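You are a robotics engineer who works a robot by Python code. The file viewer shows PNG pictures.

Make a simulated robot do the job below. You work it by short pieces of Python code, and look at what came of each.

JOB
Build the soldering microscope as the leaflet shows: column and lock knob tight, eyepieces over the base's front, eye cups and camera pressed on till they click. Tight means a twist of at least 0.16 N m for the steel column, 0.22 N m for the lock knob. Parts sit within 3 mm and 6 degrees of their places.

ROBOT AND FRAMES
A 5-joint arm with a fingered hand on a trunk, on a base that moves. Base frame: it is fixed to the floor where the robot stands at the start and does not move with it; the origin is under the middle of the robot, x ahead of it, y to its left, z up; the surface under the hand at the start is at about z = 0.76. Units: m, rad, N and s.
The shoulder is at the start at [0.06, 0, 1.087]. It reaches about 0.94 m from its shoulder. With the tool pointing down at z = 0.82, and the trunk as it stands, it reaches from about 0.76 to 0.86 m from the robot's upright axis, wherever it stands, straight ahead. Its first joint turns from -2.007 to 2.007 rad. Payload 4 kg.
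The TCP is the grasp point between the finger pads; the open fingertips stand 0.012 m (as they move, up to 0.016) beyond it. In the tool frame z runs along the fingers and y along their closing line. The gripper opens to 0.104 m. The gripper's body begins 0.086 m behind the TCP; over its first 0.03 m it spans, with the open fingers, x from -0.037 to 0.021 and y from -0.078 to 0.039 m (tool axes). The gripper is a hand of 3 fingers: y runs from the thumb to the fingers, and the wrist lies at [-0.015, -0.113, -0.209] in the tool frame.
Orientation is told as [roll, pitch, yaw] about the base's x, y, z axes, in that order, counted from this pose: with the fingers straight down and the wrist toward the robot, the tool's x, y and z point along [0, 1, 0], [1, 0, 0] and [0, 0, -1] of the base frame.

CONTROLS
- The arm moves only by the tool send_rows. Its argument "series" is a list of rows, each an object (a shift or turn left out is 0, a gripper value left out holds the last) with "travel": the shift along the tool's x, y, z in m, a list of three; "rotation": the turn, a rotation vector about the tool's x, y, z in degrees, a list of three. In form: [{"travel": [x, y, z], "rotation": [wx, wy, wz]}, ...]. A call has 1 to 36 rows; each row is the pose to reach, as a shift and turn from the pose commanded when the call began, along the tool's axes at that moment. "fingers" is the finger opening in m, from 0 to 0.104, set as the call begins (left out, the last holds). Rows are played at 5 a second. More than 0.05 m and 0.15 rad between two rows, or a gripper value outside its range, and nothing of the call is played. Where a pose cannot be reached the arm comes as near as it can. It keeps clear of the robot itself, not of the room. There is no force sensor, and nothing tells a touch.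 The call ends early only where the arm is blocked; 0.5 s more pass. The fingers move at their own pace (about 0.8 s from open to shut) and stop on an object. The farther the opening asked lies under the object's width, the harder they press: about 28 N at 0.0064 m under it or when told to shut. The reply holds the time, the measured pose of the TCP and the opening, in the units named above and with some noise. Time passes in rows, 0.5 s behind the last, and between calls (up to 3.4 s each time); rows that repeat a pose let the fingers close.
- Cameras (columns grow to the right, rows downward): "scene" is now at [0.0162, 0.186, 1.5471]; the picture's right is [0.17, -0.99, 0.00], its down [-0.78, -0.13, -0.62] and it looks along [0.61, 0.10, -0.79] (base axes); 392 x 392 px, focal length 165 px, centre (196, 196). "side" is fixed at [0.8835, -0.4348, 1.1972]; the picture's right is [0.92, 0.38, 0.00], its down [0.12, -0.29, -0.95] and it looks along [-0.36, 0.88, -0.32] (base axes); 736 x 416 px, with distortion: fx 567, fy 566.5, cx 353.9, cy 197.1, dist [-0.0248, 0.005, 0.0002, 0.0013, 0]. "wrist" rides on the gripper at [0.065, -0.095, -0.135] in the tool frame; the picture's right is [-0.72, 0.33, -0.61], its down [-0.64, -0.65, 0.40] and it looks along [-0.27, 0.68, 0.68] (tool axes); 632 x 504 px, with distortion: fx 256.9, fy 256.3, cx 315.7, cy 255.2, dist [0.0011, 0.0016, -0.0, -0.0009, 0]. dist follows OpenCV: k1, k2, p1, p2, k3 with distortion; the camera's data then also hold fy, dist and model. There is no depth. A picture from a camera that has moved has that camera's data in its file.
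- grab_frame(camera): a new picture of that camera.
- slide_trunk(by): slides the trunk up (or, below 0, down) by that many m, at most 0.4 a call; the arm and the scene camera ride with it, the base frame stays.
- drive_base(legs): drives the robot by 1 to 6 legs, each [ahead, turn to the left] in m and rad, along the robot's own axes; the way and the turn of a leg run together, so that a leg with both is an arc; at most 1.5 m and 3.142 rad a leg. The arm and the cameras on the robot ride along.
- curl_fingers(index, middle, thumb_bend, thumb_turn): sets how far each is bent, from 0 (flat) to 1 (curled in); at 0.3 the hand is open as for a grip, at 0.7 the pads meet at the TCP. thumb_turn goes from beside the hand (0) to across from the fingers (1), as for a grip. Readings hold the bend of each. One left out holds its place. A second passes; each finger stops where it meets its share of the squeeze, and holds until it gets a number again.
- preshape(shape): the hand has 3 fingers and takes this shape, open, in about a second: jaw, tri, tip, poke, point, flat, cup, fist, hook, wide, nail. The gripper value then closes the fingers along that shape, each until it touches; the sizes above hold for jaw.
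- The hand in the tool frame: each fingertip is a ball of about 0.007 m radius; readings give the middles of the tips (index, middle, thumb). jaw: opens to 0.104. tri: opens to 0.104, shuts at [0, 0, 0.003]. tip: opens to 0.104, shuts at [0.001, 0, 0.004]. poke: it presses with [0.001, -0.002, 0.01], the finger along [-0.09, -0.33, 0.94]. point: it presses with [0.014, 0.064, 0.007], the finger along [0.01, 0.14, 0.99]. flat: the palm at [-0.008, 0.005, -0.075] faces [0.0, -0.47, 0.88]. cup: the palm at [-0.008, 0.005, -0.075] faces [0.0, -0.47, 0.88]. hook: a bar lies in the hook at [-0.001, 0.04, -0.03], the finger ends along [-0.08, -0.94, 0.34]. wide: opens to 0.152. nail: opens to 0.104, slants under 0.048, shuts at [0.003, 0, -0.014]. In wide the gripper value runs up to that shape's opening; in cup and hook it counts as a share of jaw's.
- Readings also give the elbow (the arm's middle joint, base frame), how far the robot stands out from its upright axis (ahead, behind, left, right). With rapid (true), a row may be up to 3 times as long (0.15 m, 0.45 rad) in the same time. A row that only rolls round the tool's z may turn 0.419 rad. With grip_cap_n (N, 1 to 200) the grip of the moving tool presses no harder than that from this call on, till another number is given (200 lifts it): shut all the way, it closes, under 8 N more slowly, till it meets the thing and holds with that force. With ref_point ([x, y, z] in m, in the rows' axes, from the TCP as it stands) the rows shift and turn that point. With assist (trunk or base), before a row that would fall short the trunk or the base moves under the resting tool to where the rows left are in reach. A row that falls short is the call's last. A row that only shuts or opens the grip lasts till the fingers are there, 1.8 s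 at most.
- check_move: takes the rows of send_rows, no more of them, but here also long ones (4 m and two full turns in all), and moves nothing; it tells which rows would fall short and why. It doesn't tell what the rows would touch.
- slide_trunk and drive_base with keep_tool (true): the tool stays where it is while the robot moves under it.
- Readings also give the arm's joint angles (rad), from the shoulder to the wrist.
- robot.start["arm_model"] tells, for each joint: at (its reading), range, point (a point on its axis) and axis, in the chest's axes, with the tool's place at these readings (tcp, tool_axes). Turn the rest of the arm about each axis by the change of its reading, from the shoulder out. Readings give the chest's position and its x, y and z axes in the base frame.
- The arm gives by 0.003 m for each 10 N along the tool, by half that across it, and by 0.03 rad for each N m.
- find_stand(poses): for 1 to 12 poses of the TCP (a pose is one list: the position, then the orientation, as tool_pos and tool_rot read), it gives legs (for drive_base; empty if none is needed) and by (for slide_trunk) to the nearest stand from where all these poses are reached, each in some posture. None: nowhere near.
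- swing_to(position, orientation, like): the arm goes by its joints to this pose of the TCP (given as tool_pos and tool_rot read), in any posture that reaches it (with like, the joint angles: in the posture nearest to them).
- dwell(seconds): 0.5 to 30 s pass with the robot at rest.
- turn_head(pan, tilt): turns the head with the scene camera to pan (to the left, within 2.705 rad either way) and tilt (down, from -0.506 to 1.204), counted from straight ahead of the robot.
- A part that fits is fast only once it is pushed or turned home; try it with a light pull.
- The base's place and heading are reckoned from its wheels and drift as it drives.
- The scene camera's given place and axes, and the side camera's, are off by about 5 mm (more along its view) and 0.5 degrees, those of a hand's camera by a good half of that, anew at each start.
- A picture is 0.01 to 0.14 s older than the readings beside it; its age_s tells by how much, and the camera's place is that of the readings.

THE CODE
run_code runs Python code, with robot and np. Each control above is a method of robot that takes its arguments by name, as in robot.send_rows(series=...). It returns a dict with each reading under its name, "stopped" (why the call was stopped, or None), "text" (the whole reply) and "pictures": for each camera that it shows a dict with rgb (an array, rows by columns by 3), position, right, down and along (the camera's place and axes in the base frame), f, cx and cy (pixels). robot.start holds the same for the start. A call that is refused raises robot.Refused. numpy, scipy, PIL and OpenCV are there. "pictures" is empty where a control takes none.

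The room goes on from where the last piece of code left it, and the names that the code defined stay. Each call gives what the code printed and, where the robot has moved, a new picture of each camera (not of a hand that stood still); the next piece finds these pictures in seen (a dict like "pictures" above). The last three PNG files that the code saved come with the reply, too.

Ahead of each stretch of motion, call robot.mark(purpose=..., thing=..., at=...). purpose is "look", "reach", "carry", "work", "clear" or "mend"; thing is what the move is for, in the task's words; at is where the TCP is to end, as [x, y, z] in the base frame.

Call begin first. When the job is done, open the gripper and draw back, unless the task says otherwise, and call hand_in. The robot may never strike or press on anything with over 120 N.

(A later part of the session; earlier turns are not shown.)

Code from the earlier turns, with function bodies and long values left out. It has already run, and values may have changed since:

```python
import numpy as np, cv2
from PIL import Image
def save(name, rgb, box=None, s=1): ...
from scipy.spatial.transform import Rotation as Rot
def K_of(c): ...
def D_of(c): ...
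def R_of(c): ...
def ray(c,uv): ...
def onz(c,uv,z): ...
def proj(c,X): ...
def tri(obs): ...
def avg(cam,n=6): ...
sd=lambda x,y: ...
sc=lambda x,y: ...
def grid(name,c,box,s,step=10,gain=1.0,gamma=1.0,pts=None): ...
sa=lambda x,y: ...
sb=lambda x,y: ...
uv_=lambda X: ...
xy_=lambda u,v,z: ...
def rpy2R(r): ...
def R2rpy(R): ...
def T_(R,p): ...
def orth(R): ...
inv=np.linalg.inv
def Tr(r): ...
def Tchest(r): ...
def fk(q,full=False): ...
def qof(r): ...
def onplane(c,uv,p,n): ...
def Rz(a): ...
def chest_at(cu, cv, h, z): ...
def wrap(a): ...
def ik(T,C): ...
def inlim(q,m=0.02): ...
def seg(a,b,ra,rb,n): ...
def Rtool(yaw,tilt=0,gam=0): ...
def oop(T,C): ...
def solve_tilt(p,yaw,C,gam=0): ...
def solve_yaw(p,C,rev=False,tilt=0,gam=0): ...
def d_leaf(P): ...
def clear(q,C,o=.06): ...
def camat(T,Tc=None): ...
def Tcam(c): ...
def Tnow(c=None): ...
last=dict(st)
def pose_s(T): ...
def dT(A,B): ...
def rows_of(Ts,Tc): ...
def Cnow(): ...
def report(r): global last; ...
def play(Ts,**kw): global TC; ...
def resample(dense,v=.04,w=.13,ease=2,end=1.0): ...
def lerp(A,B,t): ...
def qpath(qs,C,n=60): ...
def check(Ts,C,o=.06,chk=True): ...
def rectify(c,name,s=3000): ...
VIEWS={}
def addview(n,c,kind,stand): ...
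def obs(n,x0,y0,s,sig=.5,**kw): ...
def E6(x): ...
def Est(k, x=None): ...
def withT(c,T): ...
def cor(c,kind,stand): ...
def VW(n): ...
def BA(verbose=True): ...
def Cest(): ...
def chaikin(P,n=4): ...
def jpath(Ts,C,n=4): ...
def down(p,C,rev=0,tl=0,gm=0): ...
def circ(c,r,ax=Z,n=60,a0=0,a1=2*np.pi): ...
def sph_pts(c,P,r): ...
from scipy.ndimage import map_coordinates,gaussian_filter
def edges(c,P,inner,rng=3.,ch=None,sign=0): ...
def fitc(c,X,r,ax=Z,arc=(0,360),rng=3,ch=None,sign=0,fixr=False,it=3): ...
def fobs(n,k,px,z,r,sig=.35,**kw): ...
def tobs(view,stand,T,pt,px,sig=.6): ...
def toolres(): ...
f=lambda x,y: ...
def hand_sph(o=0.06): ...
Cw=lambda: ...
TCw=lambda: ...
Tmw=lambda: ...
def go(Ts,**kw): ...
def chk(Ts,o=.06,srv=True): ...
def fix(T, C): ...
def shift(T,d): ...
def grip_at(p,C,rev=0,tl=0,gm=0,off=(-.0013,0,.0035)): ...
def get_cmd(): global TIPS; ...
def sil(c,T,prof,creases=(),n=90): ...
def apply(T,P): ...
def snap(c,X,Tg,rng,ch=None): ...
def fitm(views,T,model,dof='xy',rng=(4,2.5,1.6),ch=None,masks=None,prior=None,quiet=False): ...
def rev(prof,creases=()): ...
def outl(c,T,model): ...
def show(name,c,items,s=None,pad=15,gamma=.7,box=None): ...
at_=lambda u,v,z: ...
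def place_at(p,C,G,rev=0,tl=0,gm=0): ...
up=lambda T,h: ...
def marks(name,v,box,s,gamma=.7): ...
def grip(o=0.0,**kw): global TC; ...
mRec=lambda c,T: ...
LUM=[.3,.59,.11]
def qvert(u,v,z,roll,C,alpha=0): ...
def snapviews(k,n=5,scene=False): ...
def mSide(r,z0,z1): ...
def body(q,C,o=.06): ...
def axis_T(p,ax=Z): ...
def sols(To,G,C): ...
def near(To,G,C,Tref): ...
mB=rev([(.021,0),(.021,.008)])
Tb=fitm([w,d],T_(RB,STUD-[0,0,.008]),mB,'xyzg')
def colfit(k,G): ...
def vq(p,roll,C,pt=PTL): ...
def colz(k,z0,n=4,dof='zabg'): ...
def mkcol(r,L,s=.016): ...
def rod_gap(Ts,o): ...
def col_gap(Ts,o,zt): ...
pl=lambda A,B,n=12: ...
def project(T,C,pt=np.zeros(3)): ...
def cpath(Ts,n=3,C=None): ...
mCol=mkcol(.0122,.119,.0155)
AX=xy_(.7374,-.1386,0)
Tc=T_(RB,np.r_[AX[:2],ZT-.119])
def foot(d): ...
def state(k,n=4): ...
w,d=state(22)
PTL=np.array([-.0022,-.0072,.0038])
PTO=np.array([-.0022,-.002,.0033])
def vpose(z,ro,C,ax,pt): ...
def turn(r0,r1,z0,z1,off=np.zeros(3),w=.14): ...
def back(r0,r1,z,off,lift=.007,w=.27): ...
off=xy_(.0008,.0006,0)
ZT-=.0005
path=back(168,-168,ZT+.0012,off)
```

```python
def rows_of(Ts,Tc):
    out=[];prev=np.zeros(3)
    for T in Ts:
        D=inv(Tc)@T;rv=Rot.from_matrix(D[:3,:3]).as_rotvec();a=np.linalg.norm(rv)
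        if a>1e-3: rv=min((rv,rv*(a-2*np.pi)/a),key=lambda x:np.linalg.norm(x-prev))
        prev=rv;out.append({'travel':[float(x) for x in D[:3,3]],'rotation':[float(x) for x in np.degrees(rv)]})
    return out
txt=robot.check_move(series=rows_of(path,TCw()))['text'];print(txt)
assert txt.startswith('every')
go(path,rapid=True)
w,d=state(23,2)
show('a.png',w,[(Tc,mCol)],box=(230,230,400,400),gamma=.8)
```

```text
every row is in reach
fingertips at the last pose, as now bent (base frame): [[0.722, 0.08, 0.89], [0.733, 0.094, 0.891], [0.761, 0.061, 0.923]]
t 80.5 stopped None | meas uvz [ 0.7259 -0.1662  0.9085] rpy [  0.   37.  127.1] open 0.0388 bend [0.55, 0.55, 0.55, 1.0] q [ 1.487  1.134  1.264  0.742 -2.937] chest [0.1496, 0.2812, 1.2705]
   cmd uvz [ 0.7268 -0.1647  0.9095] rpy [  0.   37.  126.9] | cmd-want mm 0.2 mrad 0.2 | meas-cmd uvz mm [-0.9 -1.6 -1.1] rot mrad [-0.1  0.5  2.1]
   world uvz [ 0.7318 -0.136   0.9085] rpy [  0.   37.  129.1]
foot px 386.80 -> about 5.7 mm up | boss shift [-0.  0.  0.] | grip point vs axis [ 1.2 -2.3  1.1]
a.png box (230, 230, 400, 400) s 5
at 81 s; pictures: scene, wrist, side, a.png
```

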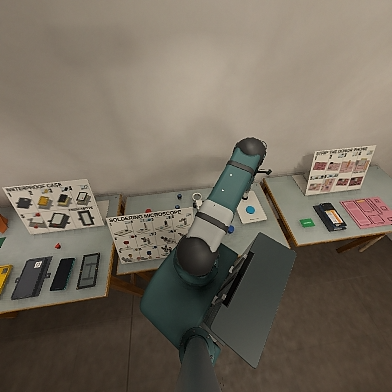

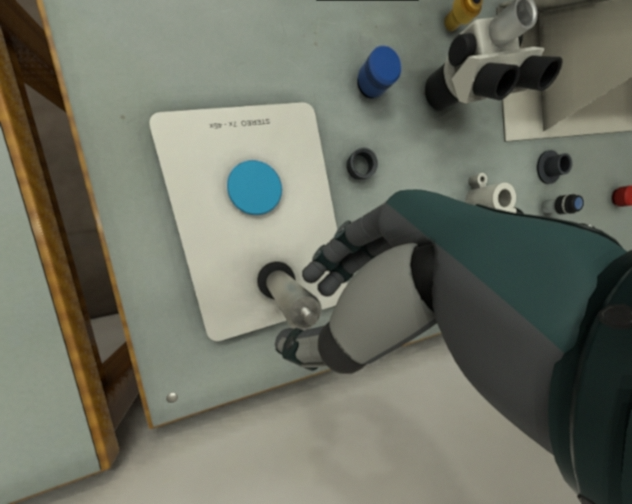

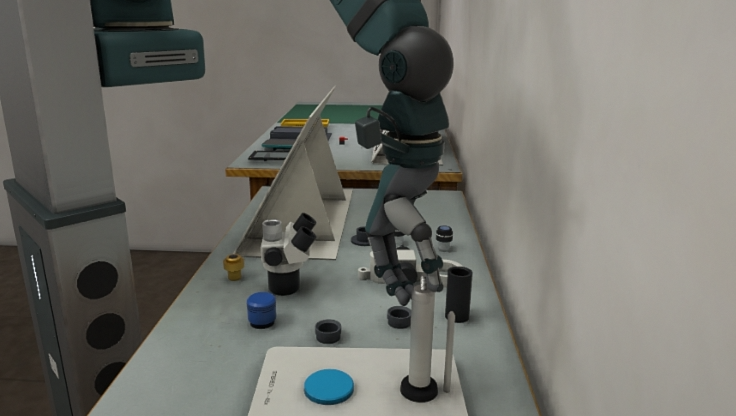

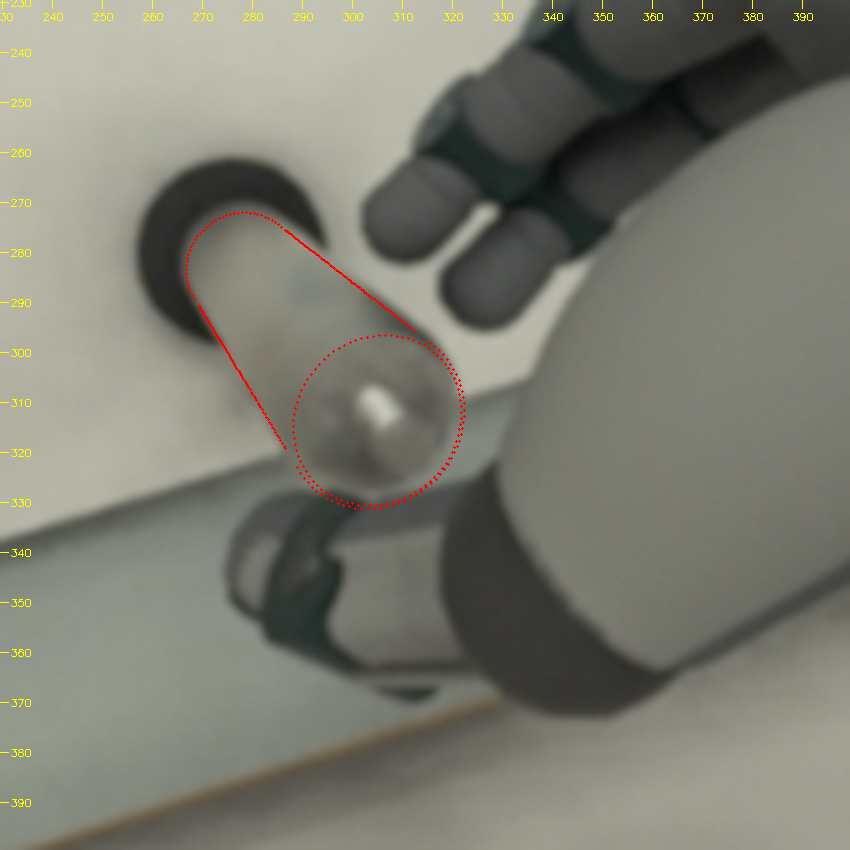

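```python
grip(0.0,grip_cap_n=10)
path=turn(-168,168,ZT+.0012,ZT-.0003,off,w=.172);print(len(path),rod_gap(path,.02).min())
go(path,rapid=True);print(last['fingertips'])
w,d=state(24)
show('a.png',w,[(Tc,mCol)],box=(230,230,400,400),gamma=.8);show('b.png',d,[(Tc,mCol)],box=(370,230,480,416))
```

```text
t 81.8 stopped None | meas uvz [ 0.725  -0.1658  0.9082] rpy [  0.2  36.8 127.1] open 0.0212 bend [0.63, 0.61, 0.61, 1.0] q [ 1.487  1.134  1.264  0.747 -2.934] chest [0.1494, 0.2813, 1.2705]
   tips [[0.0063, 0.0156, 0.005], [-0.0108, 0.0185, 0.0037], [0.0001, -0.0177, 0.0027]]
36 10.0
t 89.4 stopped None | meas uvz [ 0.7227 -0.1662  0.9081] rpy [  0.1  36.8 149.2] open 0.0221 bend [0.66, 0.64, 0.61, 1.0] q [1.513 1.122 1.297 0.728 2.934] chest [0.1496, 0.2809, 1.2705]
   cmd uvz [ 0.7242 -0.1661  0.9071] rpy [ -0.   37.  149.3] | cmd-want mm 0.1 mrad 0.2 | meas-cmd uvz mm [-1.5 -0.1  1. ] rot mrad [ 0.8  3.4 -3.2]
   world uvz [ 0.7286 -0.1361  0.9081] rpy [  0.1  36.8 151.2]
[[0.0044, 0.0127, 0.003], [-0.01, 0.0158, 0.0024], [-0.0007, -0.0195, 0.0021]]
foot px 387.70 -> about 4.5 mm up | boss shift [0. 0. 0.] | grip point vs axis [-0.7  0.5  0.8]
a.png box (230, 230, 400, 400) s 5
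b.png box (370, 230, 480, 416) s 4
at 89 s; pictures: scene, wrist, side, a.png, b.png
```

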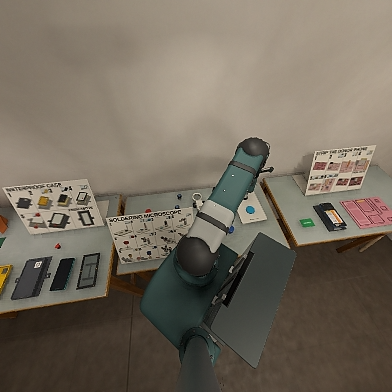

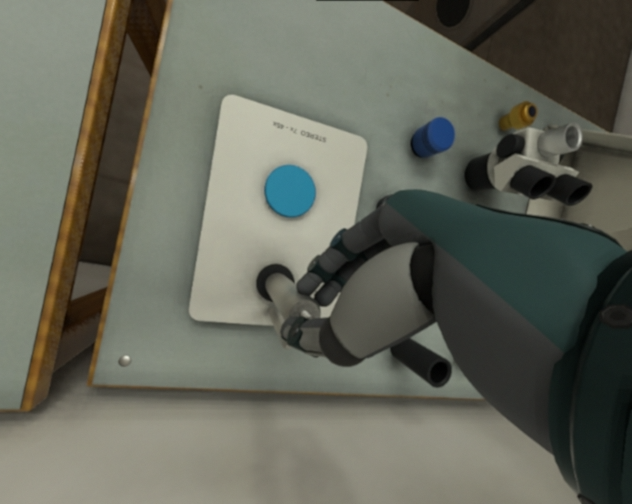

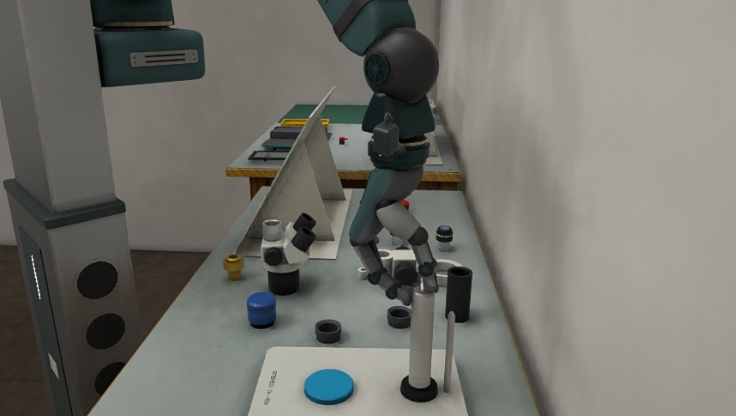

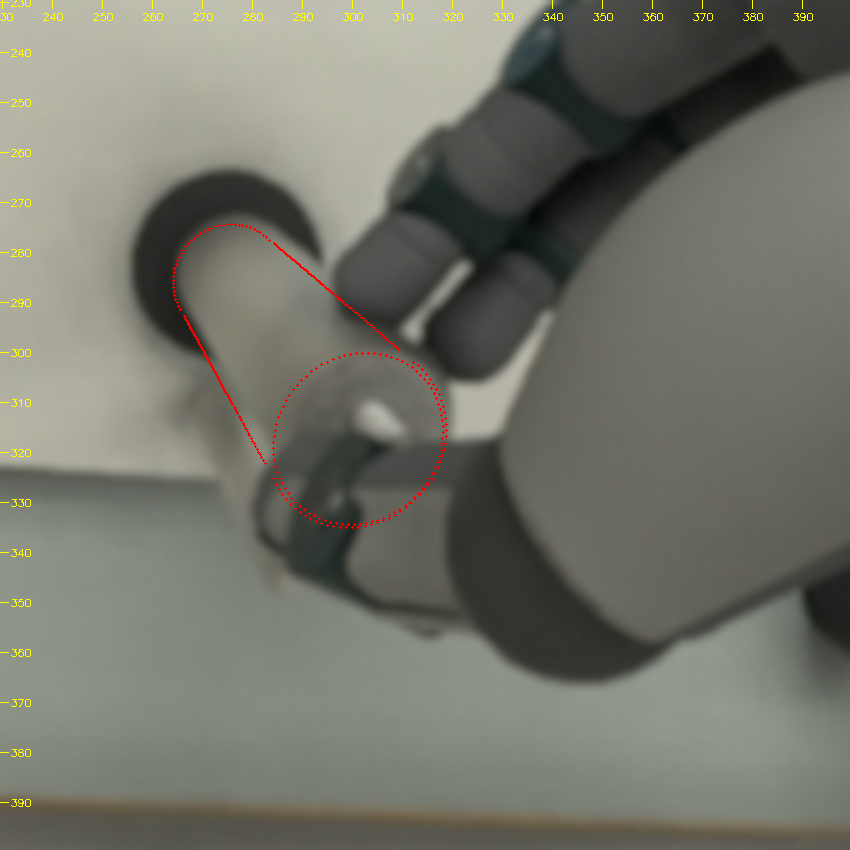

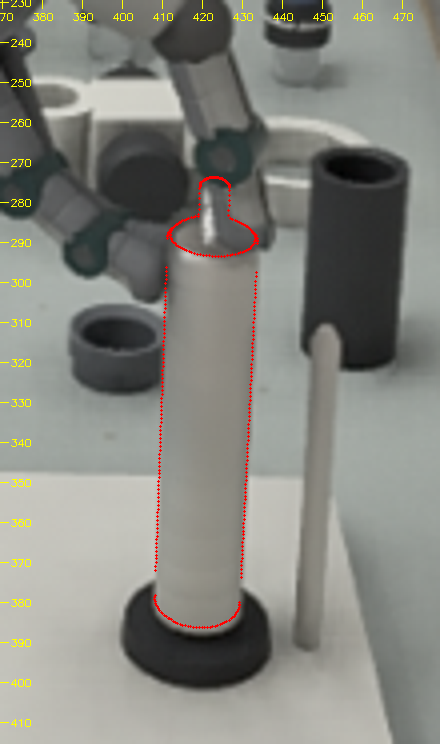

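```python
def stroke(k,cap=10,r1=168,r0=-168):
    global ZT
    grip(.038)
    path=back(168,r0,ZT+.0012,off);assert rod_gap(path,.038).min()>4;go(path,rapid=True)
    grip(0.0,grip_cap_n=cap)
    path=turn(r0,r1,ZT+.0012,ZT-.0001,off,w=.172);assert len(path)<=36
    go(path,rapid=True);print(last['fingertips'])
    w,d=state(k);ZT=.9091-(foot(d)-386.45)/.74/1000;return w,d
ZT=.9091-(387.7-386.45)/.74/1000
w,d=stroke(25);f1=foot(d)
if f1>388.3: w,d=stroke(26)
show('a.png',w,[(Tc,mCol)],box=(230,230,400,400),gamma=.8);grid('b.png',d,(390,360,450,410),14,10,gamma=.5)
```

```text
t 90.4 stopped None | meas uvz [ 0.7248 -0.1668  0.9063] rpy [  0.1  36.9 149.3] open 0.0355 bend [0.56, 0.56, 0.56, 1.0] q [1.513 1.124 1.297 0.724 2.934] chest [0.1497, 0.2811, 1.2705]
   tips [[0.0059, 0.0262, 0.0042], [-0.0111, 0.026, 0.0034], [0.0007, -0.0282, 0.0034]]
t 95.7 stopped None | meas uvz [ 0.727  -0.1644  0.9085] rpy [ -0.   37.2 127.2] open 0.0355 bend [0.56, 0.55, 0.56, 1.0] q [ 1.485  1.133  1.267  0.738 -2.937] chest [0.1496, 0.2811, 1.2705]
   cmd uvz [ 0.7267 -0.1649  0.9085] rpy [  0.   37.  126.9] | cmd-want mm 0.2 mrad 0.3 | meas-cmd uvz mm [ 0.4  0.6 -0.1] rot mrad [-1.9 -2.3  4.8]
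   world uvz [ 0.7329 -0.1341  0.9085] rpy [ -0.   37.2 129.2]
t 97.2 stopped None | meas uvz [ 0.7269 -0.1638  0.909 ] rpy [  0.1  36.9 127.1] open 0.018 bend [0.63, 0.61, 0.63, 1.0] q [ 1.485  1.136  1.26   0.749 -2.934] chest [0.1495, 0.2814, 1.2705]
   tips [[0.0056, 0.0164, 0.0046], [-0.0113, 0.0184, 0.0045], [0.0008, -0.0168, 0.003]]
t 104.9 stopped None | meas uvz [ 0.7215 -0.1682  0.9078] rpy [ -0.   37.1 148.7] open 0.0181 bend [0.68, 0.63, 0.64, 1.0] q [1.517 1.122 1.299 0.719 2.937] chest [0.147, 0.2799, 1.271]
   cmd uvz [ 0.7241 -0.166   0.906 ] rpy [ -0.   37.  149.3] | cmd-want mm 0.2 mrad 0.3 | meas-cmd uvz mm [-2.6 -2.2  1.8] rot mrad [-0.7 -1.2 -9.4]
   world uvz [ 0.7274 -0.1382  0.9078] rpy [ -0.   37.1 150.7]
[[0.0058, 0.0123, 0.0037], [-0.0111, 0.0172, 0.0043], [0.0043, -0.0127, 0.0021]]
foot px 388.70 -> about 3.1 mm up | boss shift [0.1 0.  0. ] | grip point vs axis [-1.9 -1.6  1.7]
t 105.9 stopped None | meas uvz [ 0.7241 -0.1663  0.9051] rpy [  0.2  37.2 149.3] open 0.0383 bend [0.56, 0.56, 0.55, 1.0] q [1.513 1.124 1.299 0.716 2.936] chest [0.1484, 0.2813, 1.2709]
   tips [[0.0049, 0.0268, 0.0045], [-0.0106, 0.0261, 0.0047], [-0.0003, -0.0278, 0.0029]]
t 111.2 stopped None | meas uvz [ 0.7267 -0.1651  0.9069] rpy [  0.1  37.1 127.1] open 0.0383 bend [0.56, 0.56, 0.55, 1.0] q [ 1.485  1.14   1.26   0.742 -2.934] chest [0.1483, 0.2811, 1.2709]
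   cmd uvz [ 0.7267 -0.1648  0.907 ] rpy [  0.   37.  126.9] | cmd-want mm 0.1 mrad 0.2 | meas-cmd uvz mm [ 0.  -0.3 -0.1] rot mrad [-2.5 -0.6  2.7]
   world uvz [ 0.7326 -0.1349  0.9069] rpy [  0.1  37.1 129.1]
t 112.6 stopped None | meas uvz [ 0.7243 -0.1647  0.9077] rpy [  0.3  36.8 127.1] open 0.0199 bend [0.64, 0.62, 0.62, 1.0] q [ 1.485  1.14   1.258  0.747 -2.932] chest [0.1481, 0.2811, 1.2709]
   tips [[0.0061, 0.0159, 0.0046], [-0.0108, 0.0183, 0.0036], [-0.0005, -0.0183, 0.0026]]
t 120.2 stopped None | meas uvz [ 0.724  -0.1653  0.9053] rpy [  0.   36.6 149.3] open 0.0203 bend [0.66, 0.63, 0.61, 1.0] q [1.513 1.129 1.288 0.733 2.936] chest [0.1483, 0.2813, 1.2709]
   cmd uvz [ 0.7242 -0.1664  0.9047] rpy [ -0.   37.  149.3] | cmd-want mm 0.1 mrad 0.3 | meas-cmd uvz mm [-0.2  1.1  0.6] rot mrad [ 3.4  6.  -0.5]
   world uvz [ 0.7299 -0.1351  0.9053] rpy [  0.   36.6 151.3]
[[0.0063, 0.0135, 0.0035], [-0.0108, 0.017, 0.0037], [0.0006, -0.0182, 0.0028]]
foot px 389.50 -> about 2.0 mm up | boss shift [ 0.1 -0.1  0. ] | grip point vs axis [0.6 1.6 0.5]
a.png box (230, 230, 400, 400) s 5
at 120 s; pictures: scene, wrist, side, a.png, b.png
```

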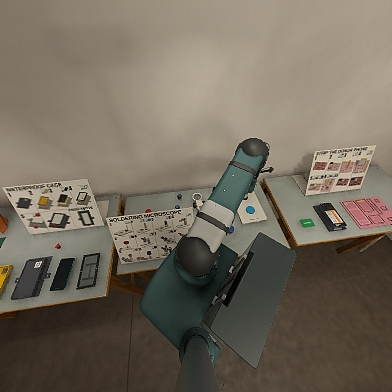

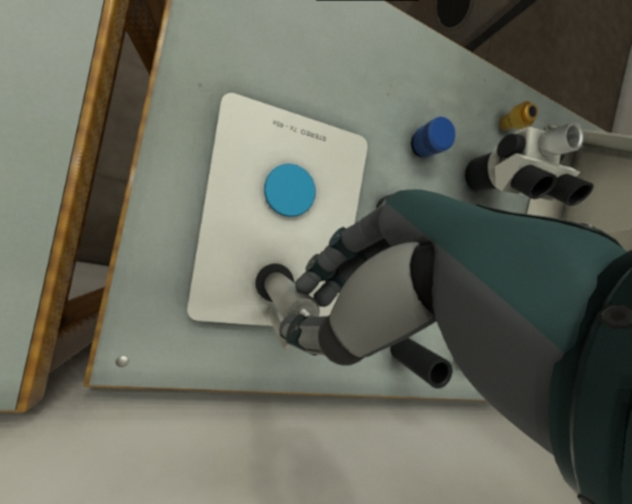

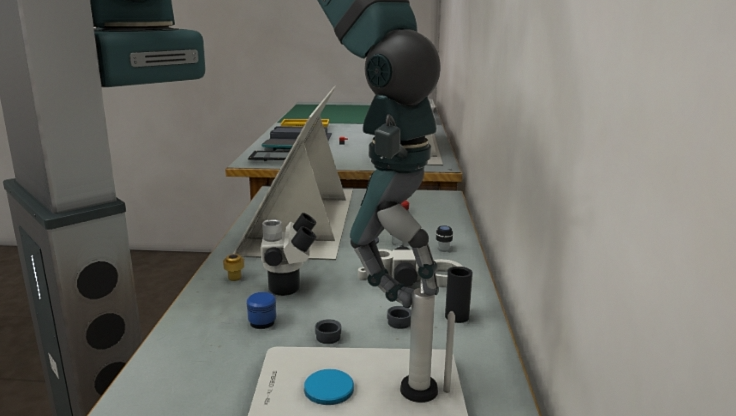

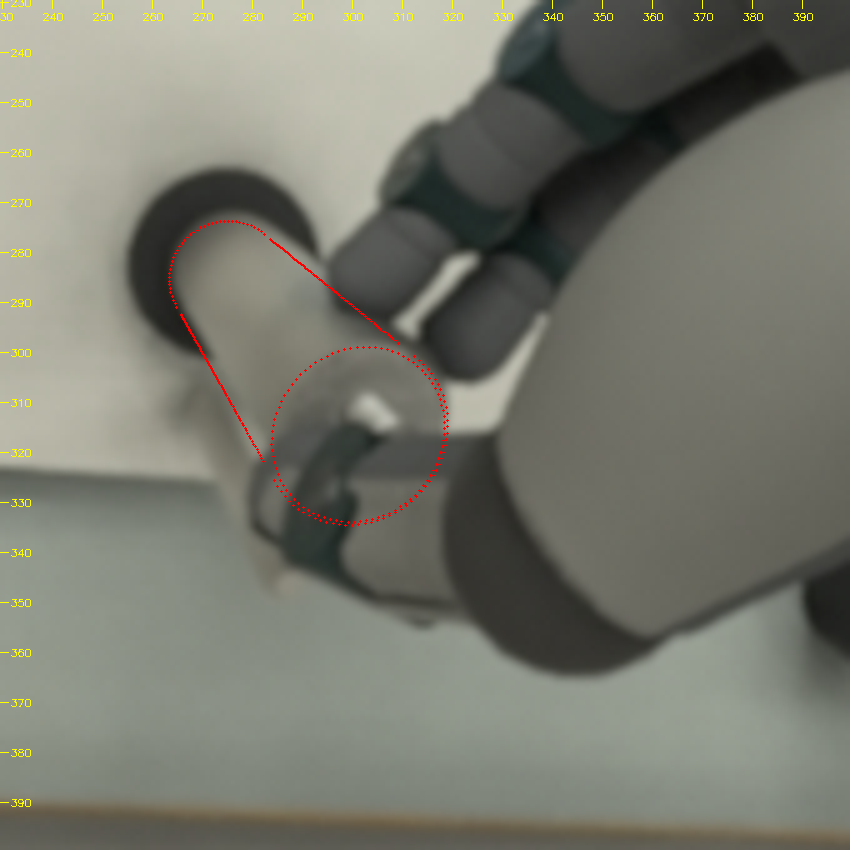

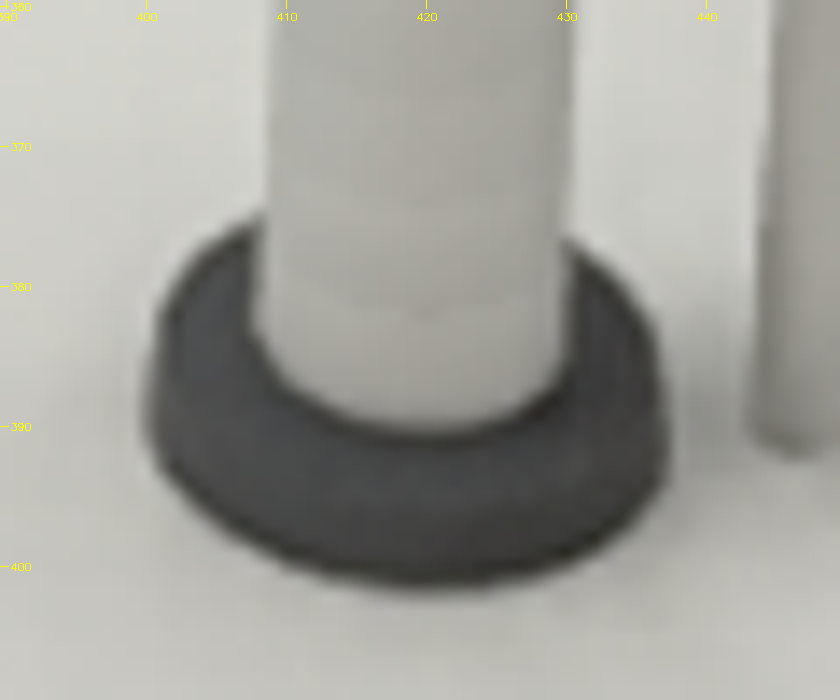

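```python
w,d=stroke(27)
show('a.png',w,[(Tc,mCol)],box=(230,230,400,400),gamma=.8);grid('b.png',d,(390,360,450,410),14,10,gamma=.5)
```

```text
t 121.3 stopped None | meas uvz [ 0.724  -0.1661  0.9049] rpy [  0.   37.  149.2] open 0.0377 bend [0.56, 0.56, 0.55, 1.0] q [1.513 1.127 1.293 0.723 2.936] chest [0.1483, 0.2811, 1.2709]
   tips [[0.006, 0.0261, 0.0036], [-0.0112, 0.0265, 0.0039], [0.0011, -0.0267, 0.0029]]
t 126.5 stopped None | meas uvz [ 0.7252 -0.1664  0.906 ] rpy [  0.2  37.1 127.2] open 0.0369 bend [0.55, 0.56, 0.55, 1.0] q [ 1.485  1.141  1.258  0.74  -2.936] chest [0.1481, 0.2812, 1.2709]
   cmd uvz [ 0.7267 -0.1647  0.9058] rpy [ -0.   37.  126.9] | cmd-want mm 0.2 mrad 0.2 | meas-cmd uvz mm [-1.4 -1.6  0.2] rot mrad [-2.8  0.8  3.8]
   world uvz [ 0.7311 -0.1362  0.906 ] rpy [  0.2  37.1 129.2]
t 128.0 stopped None | meas uvz [ 0.7266 -0.1639  0.9051] rpy [  0.2  36.6 127. ] open 0.0194 bend [0.63, 0.62, 0.61, 1.0] q [ 1.485  1.145  1.253  0.75  -2.932] chest [0.148, 0.2812, 1.2709]
   tips [[0.0063, 0.0144, 0.004], [-0.0118, 0.0174, 0.0042], [0.0009, -0.0179, 0.0038]]
t 135.6 stopped None | meas uvz [ 0.7208 -0.1683  0.906 ] rpy [ -0.   36.9 148.6] open 0.0176 bend [0.69, 0.64, 0.62, 1.0] q [1.518 1.126 1.299 0.717 2.937] chest [0.1473, 0.28, 1.27]
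   cmd uvz [ 0.7243 -0.1661  0.9037] rpy [  0.   37.  149.3] | cmd-want mm 0.1 mrad 0.2 | meas-cmd uvz mm [-3.5 -2.1  2.4] rot mrad [  1.1   0.6 -10.5]
   world uvz [ 0.7267 -0.1383  0.906 ] rpy [ -0.   36.9 150.7]
[[0.0058, 0.0104, 0.0025], [-0.0107, 0.0161, 0.0034], [0.0036, -0.0149, 0.0012]]
foot px 390.10 -> about 1.2 mm up | boss shift [0.1 0.  0. ] | grip point vs axis [-2.6 -1.7  2.4]
a.png box (230, 230, 400, 400) s 5
at 136 s; pictures: scene, wrist, side, a.png, b.png
```

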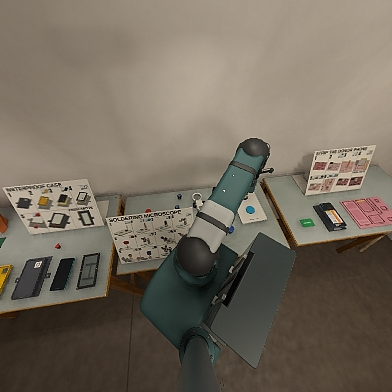

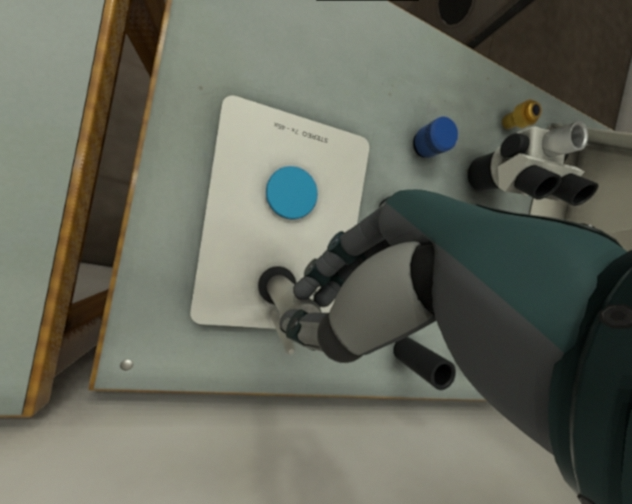

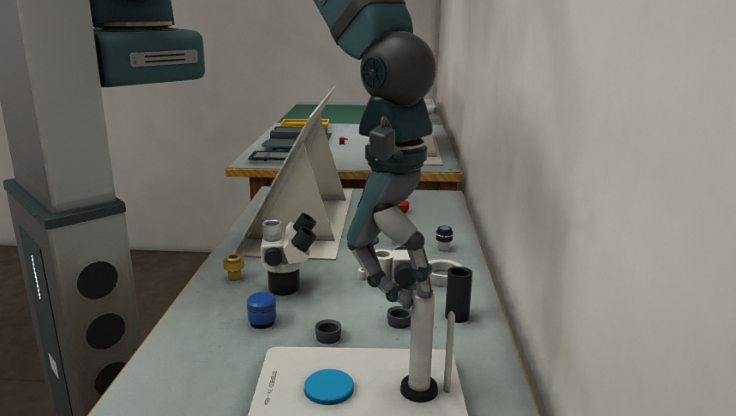

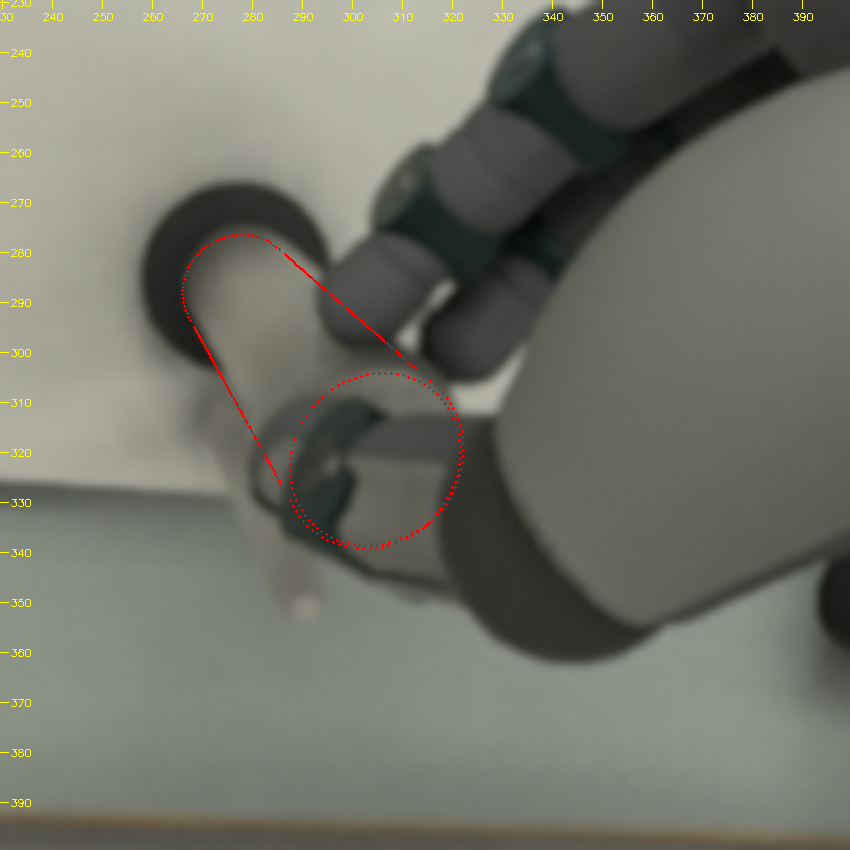

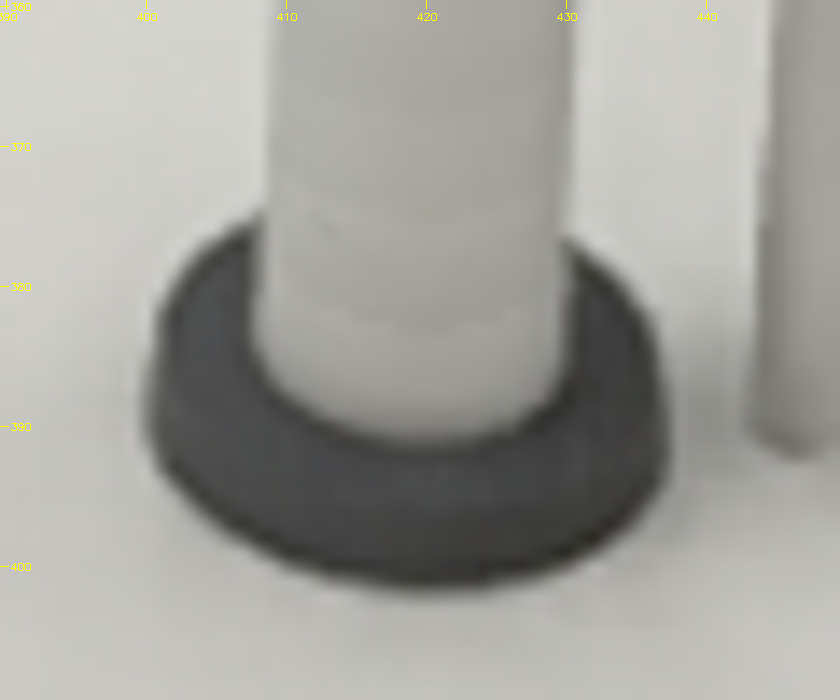

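```python
def unwrap(c,z0=.79,z1=.895,r=.0122,dz=.0003,a=np.radians(np.arange(-70,70.1,2))):
    o=c['position']-np.r_[AX[:2],0];a0=np.arctan2(o[1],o[0]);zz=np.arange(z1,z0,-dz)
    X=np.stack(np.broadcast_arrays(AX[0]+r*np.cos(a0+a)[None],AX[1]+r*np.sin(a0+a)[None],zz[:,None]),-1);m=proj(c,X.reshape(-1,3)).reshape(len(zz),-1,2)
    im=map_coordinates(c['rgb']@LUM,[m[...,1],m[...,0]],order=3);return im-gaussian_filter(im,(14,0))
addview('D27',avg('side',24),'side',None)
ks=['D19','D22','D24','D25','D26','D27'];us=[unwrap(VW(k)) for k in ks]
Image.fromarray(np.clip(128+np.hstack([np.pad(u,((0,0),(4,4))) for u in us])*25,0,255).astype(np.uint8)).resize((79*6*3,len(us[0])*3),Image.BICUBIC).save('a.png')
pr=[u[60:310,15:56].mean(1) for u in us]
for i in range(1,6):
    sh=np.arange(-3,25,.1);cc=[np.corrcoef(pr[1][10:-30],np.interp(np.arange(10,len(pr[1])-30)+s,np.arange(len(pr[i])),pr[i]))[0,1] for s in sh];print(ks[i],'sunk vs D22 %.2f mm'%(sh[np.argmax(cc)]*.3),np.max(cc).round(2))
```

```text
D22 sunk vs D22 0.00 mm 1.0
D24 sunk vs D22 1.29 mm 0.93
D25 sunk vs D22 2.49 mm 0.9
D26 sunk vs D22 3.96 mm 0.88
D27 sunk vs D22 5.22 mm 0.89
at 136 s; pictures: a.png
```

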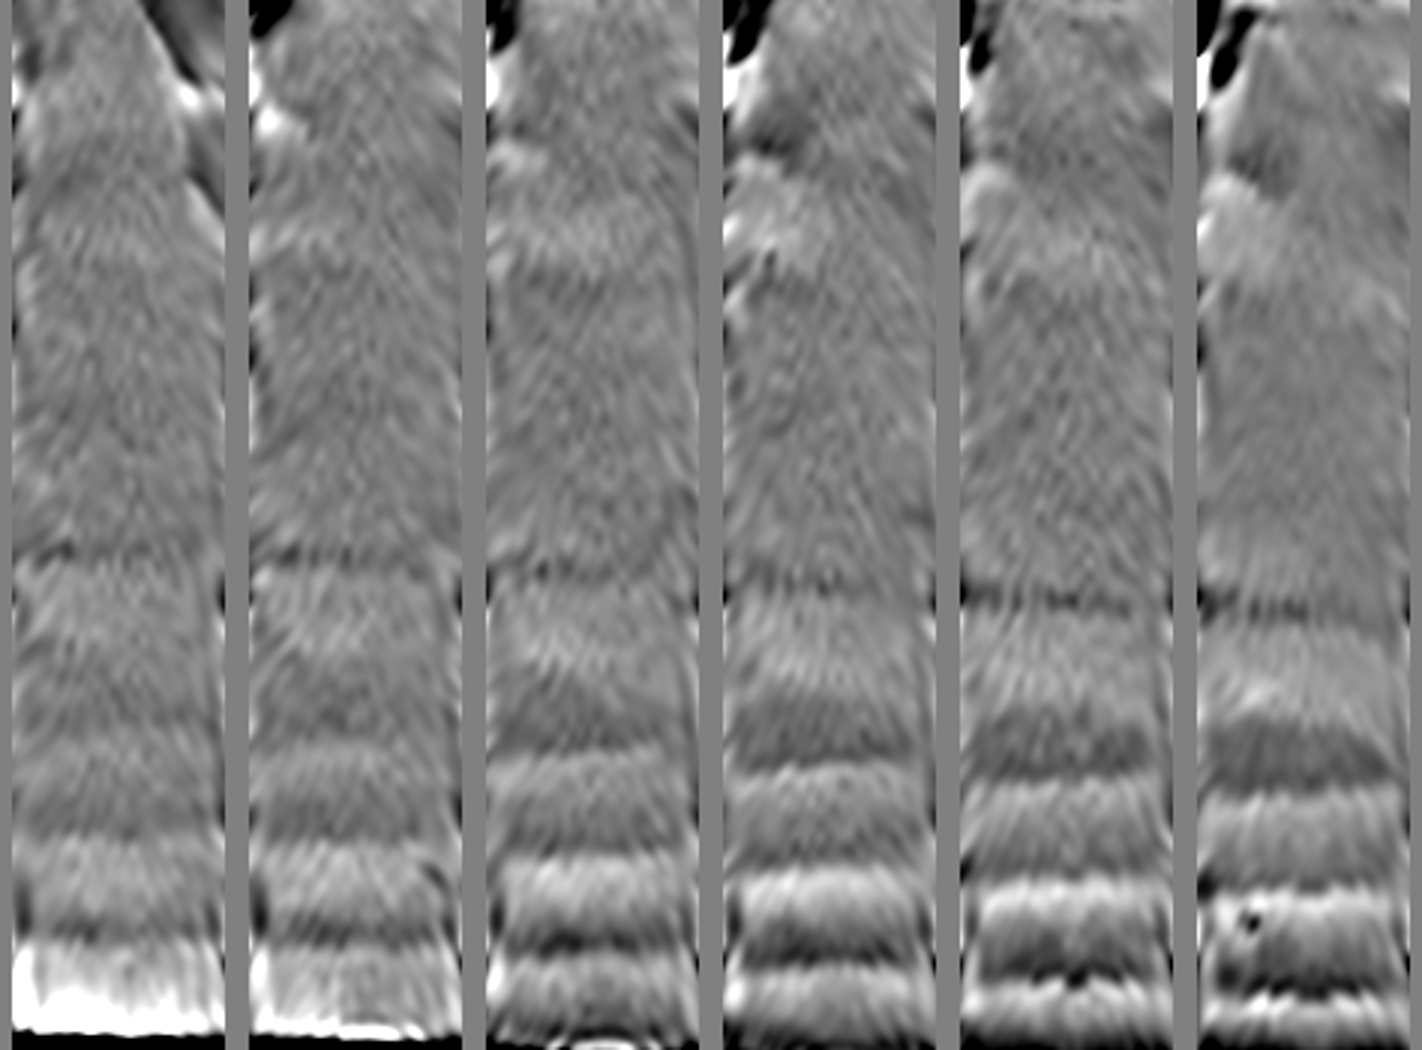

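```python
PTL=np.array([-.001,-.0065,.0038]);ZT=.9091-.0058
def sunk(k,ref='D27'):
    a=unwrap(VW(ref))[60:310,15:56].mean(1);b=unwrap(VW(k))[60:310,15:56].mean(1)
    sh=np.arange(-4,8,.1);cc=[np.corrcoef(a[10:-30],np.interp(np.arange(10,len(a)-30)+s,np.arange(len(b)),b))[0,1] for s in sh];print(k,'sunk vs',ref,'%.2f mm'%(sh[np.argmax(cc)]*.3),np.max(cc).round(2))
def strips(name,ks):
    us=[unwrap(VW(k),z0=.785,z1=.86) for k in ks]
    Image.fromarray(np.clip(128+np.hstack([np.pad(u,((0,0),(4,4))) for u in us])*25,0,255).astype(np.uint8)).resize((79*len(ks)*4,len(us[0])*4),Image.BICUBIC).save(name)
w,d=stroke(28,cap=12);addview('D28',avg('side',24),'side',None);sunk('D28');strips('b.png',['D27','D28'])
show('a.png',w,[(Tc,mCol)],box=(230,230,400,400),gamma=.8)
```

```text
t 136.7 stopped None | meas uvz [ 0.723  -0.1662  0.9049] rpy [ -0.1  37.1 149. ] open 0.0387 bend [0.55, 0.55, 0.55, 1.0] q [1.515 1.127 1.297 0.716 2.934] chest [0.1477, 0.2814, 1.2708]
   tips [[0.0069, 0.0263, 0.004], [-0.0111, 0.0263, 0.0039], [0.0004, -0.0272, 0.0027]]
t 141.9 stopped None | meas uvz [ 0.7257 -0.1659  0.9038] rpy [ -0.   37.1 127. ] open 0.0386 bend [0.55, 0.55, 0.56, 1.0] q [ 1.485  1.145  1.258  0.735 -2.934] chest [0.1477, 0.2812, 1.2708]
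   cmd uvz [ 0.7275 -0.1647  0.9045] rpy [ -0.   37.  126.9] | cmd-want mm 0.1 mrad 0.1 | meas-cmd uvz mm [-1.8 -1.2 -0.7] rot mrad [-1.2 -0.9  0.8]
   world uvz [ 0.7316 -0.1357  0.9038] rpy [ -0.   37.1 129. ]
t 143.2 stopped None | meas uvz [ 0.7255 -0.1658  0.9038] rpy [  0.   36.9 126.8] open 0.0219 bend [0.63, 0.61, 0.62, 1.0] q [ 1.485  1.147  1.257  0.738 -2.93 ] chest [0.1477, 0.2813, 1.2708]
   tips [[0.0061, 0.0175, 0.0028], [-0.0109, 0.0193, 0.0043], [0.0, -0.0168, 0.0033]]
t 150.7 stopped None | meas uvz [ 0.7225 -0.1604  0.9074] rpy [  0.2  37.4 150.1] open 0.0129 bend [0.67, 0.66, 0.66, 1.0] q [1.51  1.119 1.312 0.707 2.923] chest [0.1461, 0.2819, 1.2705]
   cmd uvz [ 0.7252 -0.1654  0.9023] rpy [ -0.   37.  149.4] | cmd-want mm 0.1 mrad 0.3 | meas-cmd uvz mm [-2.7  5.   5.1] rot mrad [-6.2 -4.2 10.6]
   world uvz [ 0.7282 -0.1303  0.9074] rpy [  0.2  37.4 152.2]
[[0.0058, 0.0122, 0.0036], [-0.0109, 0.013, 0.0028], [-0.0073, -0.006, 0.0018]]
foot px 390.10 -> about 1.2 mm up | boss shift [ 0.1 -0.   0. ] | grip point vs axis [-2.2  5.6  5.1]
D28 sunk vs D27 0.21 mm 0.98
a.png box (230, 230, 400, 400) s 5
at 151 s; pictures: scene, wrist, side, b.png, a.png
```

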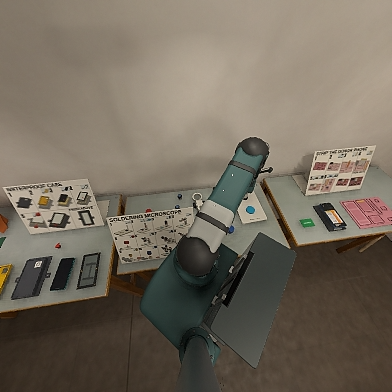

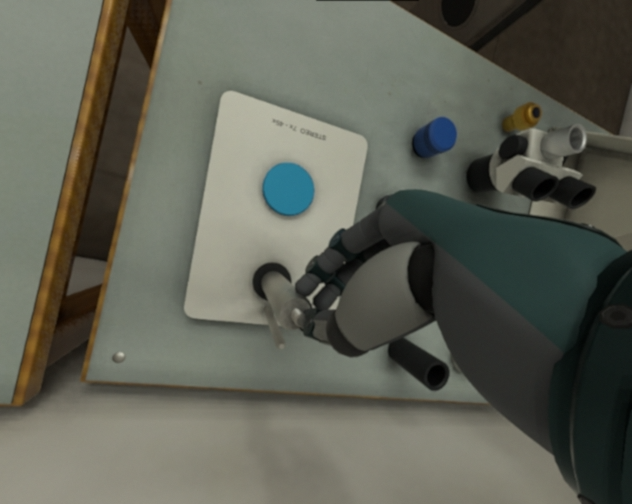

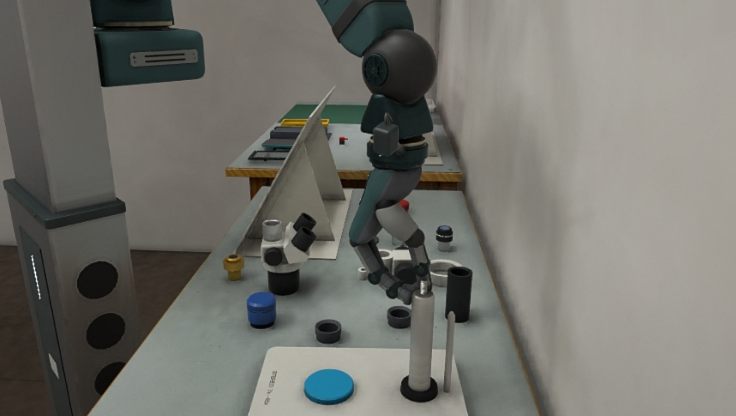

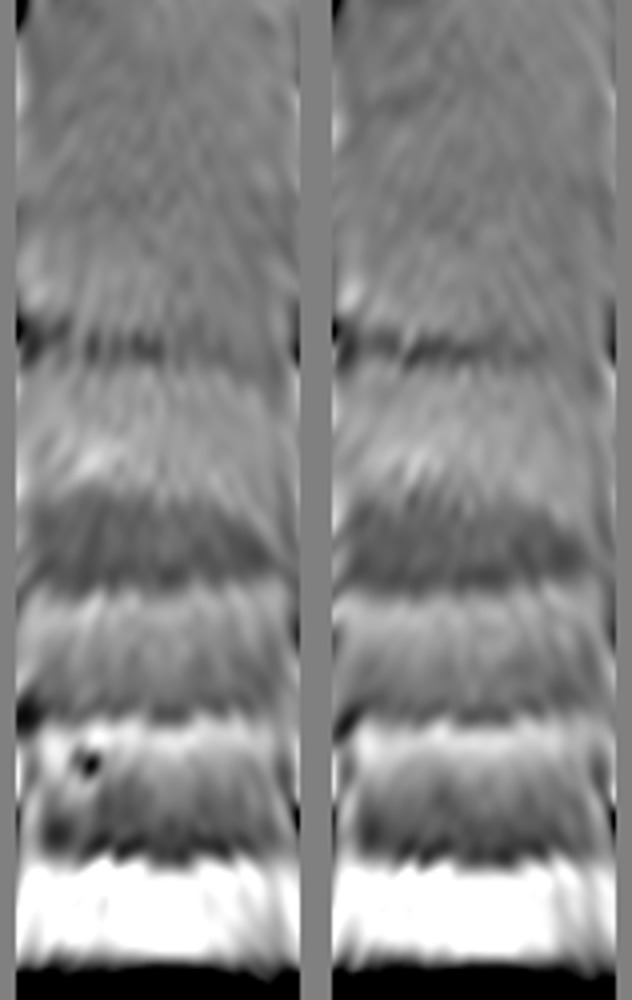

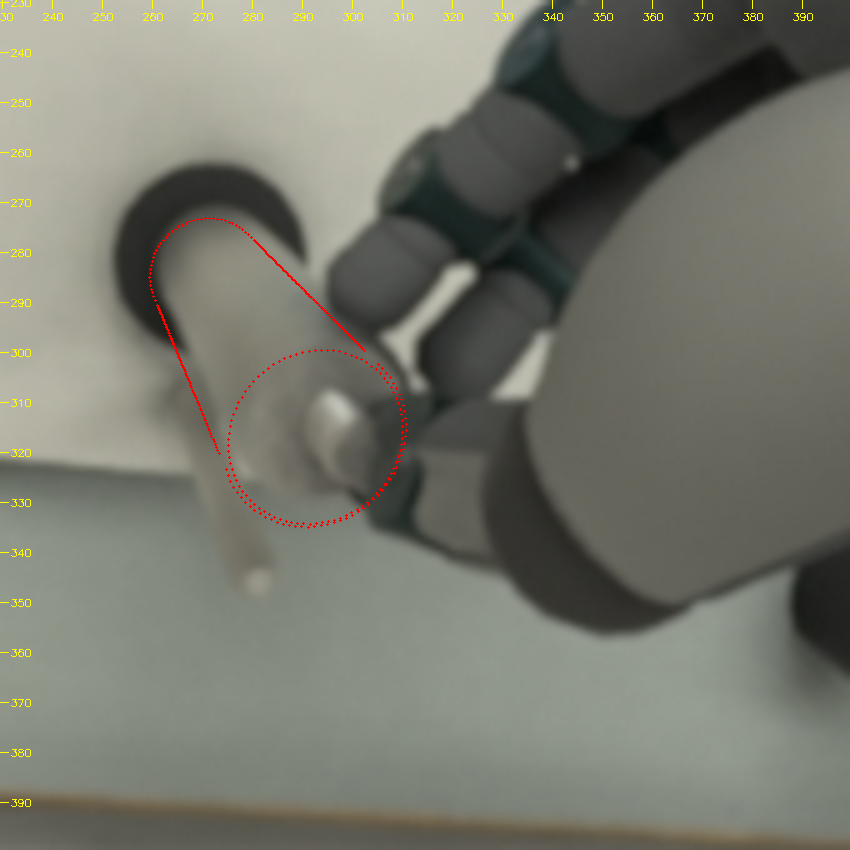

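```python
ZT=.9031;grip(.048)
C=Cw();PG=np.array([-.002,-.002,.0035])
def ppose(z,t,C,gm=0,ax=None,pt=None): return grip_at(np.r_[((AX+off) if ax is None else ax)[:2],z],C,0,t,gm,off=PG if pt is None else pt)
Tg=ppose(ZT-.009,-.12,C);T0_=TCw()
P=[T0_]+[vpose(ZT+.001+.028*min(1,(168-ro)/45),ro,C,AX+off,PTO) for ro in np.linspace(160,70,20)]
q1=ik(P[-1],C)[0];P+=jpath([q1,ik(up(Tg,.035),C)[0]],C)[1:]+pl(up(Tg,.035),Tg)[1:]
Q=np.array([ik(T,C)[0] for T in resample(P,v=.005,w=.03,ease=0)]);Qs=gaussian_filter(np.vstack([np.repeat(Q[:1],12,0),Q,np.repeat(Q[-1:],12,0)]),(3,0),mode='nearest')
path=resample([T0_]+[C@fk(q) for q in Qs[1:]],v=.03,w=.14,ease=1,end=.6);chk(path,.048);print(rod_gap(path,.048),col_gap(path,.048,ZT))
```

```text
t 152.1 stopped None | meas uvz [ 0.7239 -0.1677  0.9017] rpy [  0.2  37.3 149.4] open 0.0481 bend [0.51, 0.52, 0.52, 1.0] q [1.511 1.133 1.293 0.71  2.932] chest [0.149, 0.2816, 1.2705]
   tips [[0.0061, 0.0309, 0.0038], [-0.0104, 0.0296, 0.0039], [0.0013, -0.0337, 0.0035]]
rows 26 leaflet 0.273 wall 0.052 oop 0.0001 limit 0.14 q4min 1.08
every row is in reach
[38. 43. 48. 52. 54. 55. 55. 54. 52. 51. 49. 47. 43. 39. 35. 32. 30. 29. 29. 29. 31. 33. 36. 37. 19. 10.] [ 9.  7.  7.  7.  7.  9.  9.  9.  9.  9.  9.  9.  7.  5.  4.  5.  6.  7.  9. 12. 14. 17. 18. 17.  9.  8.]
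at 152 s; pictures: scene, wrist, side
```

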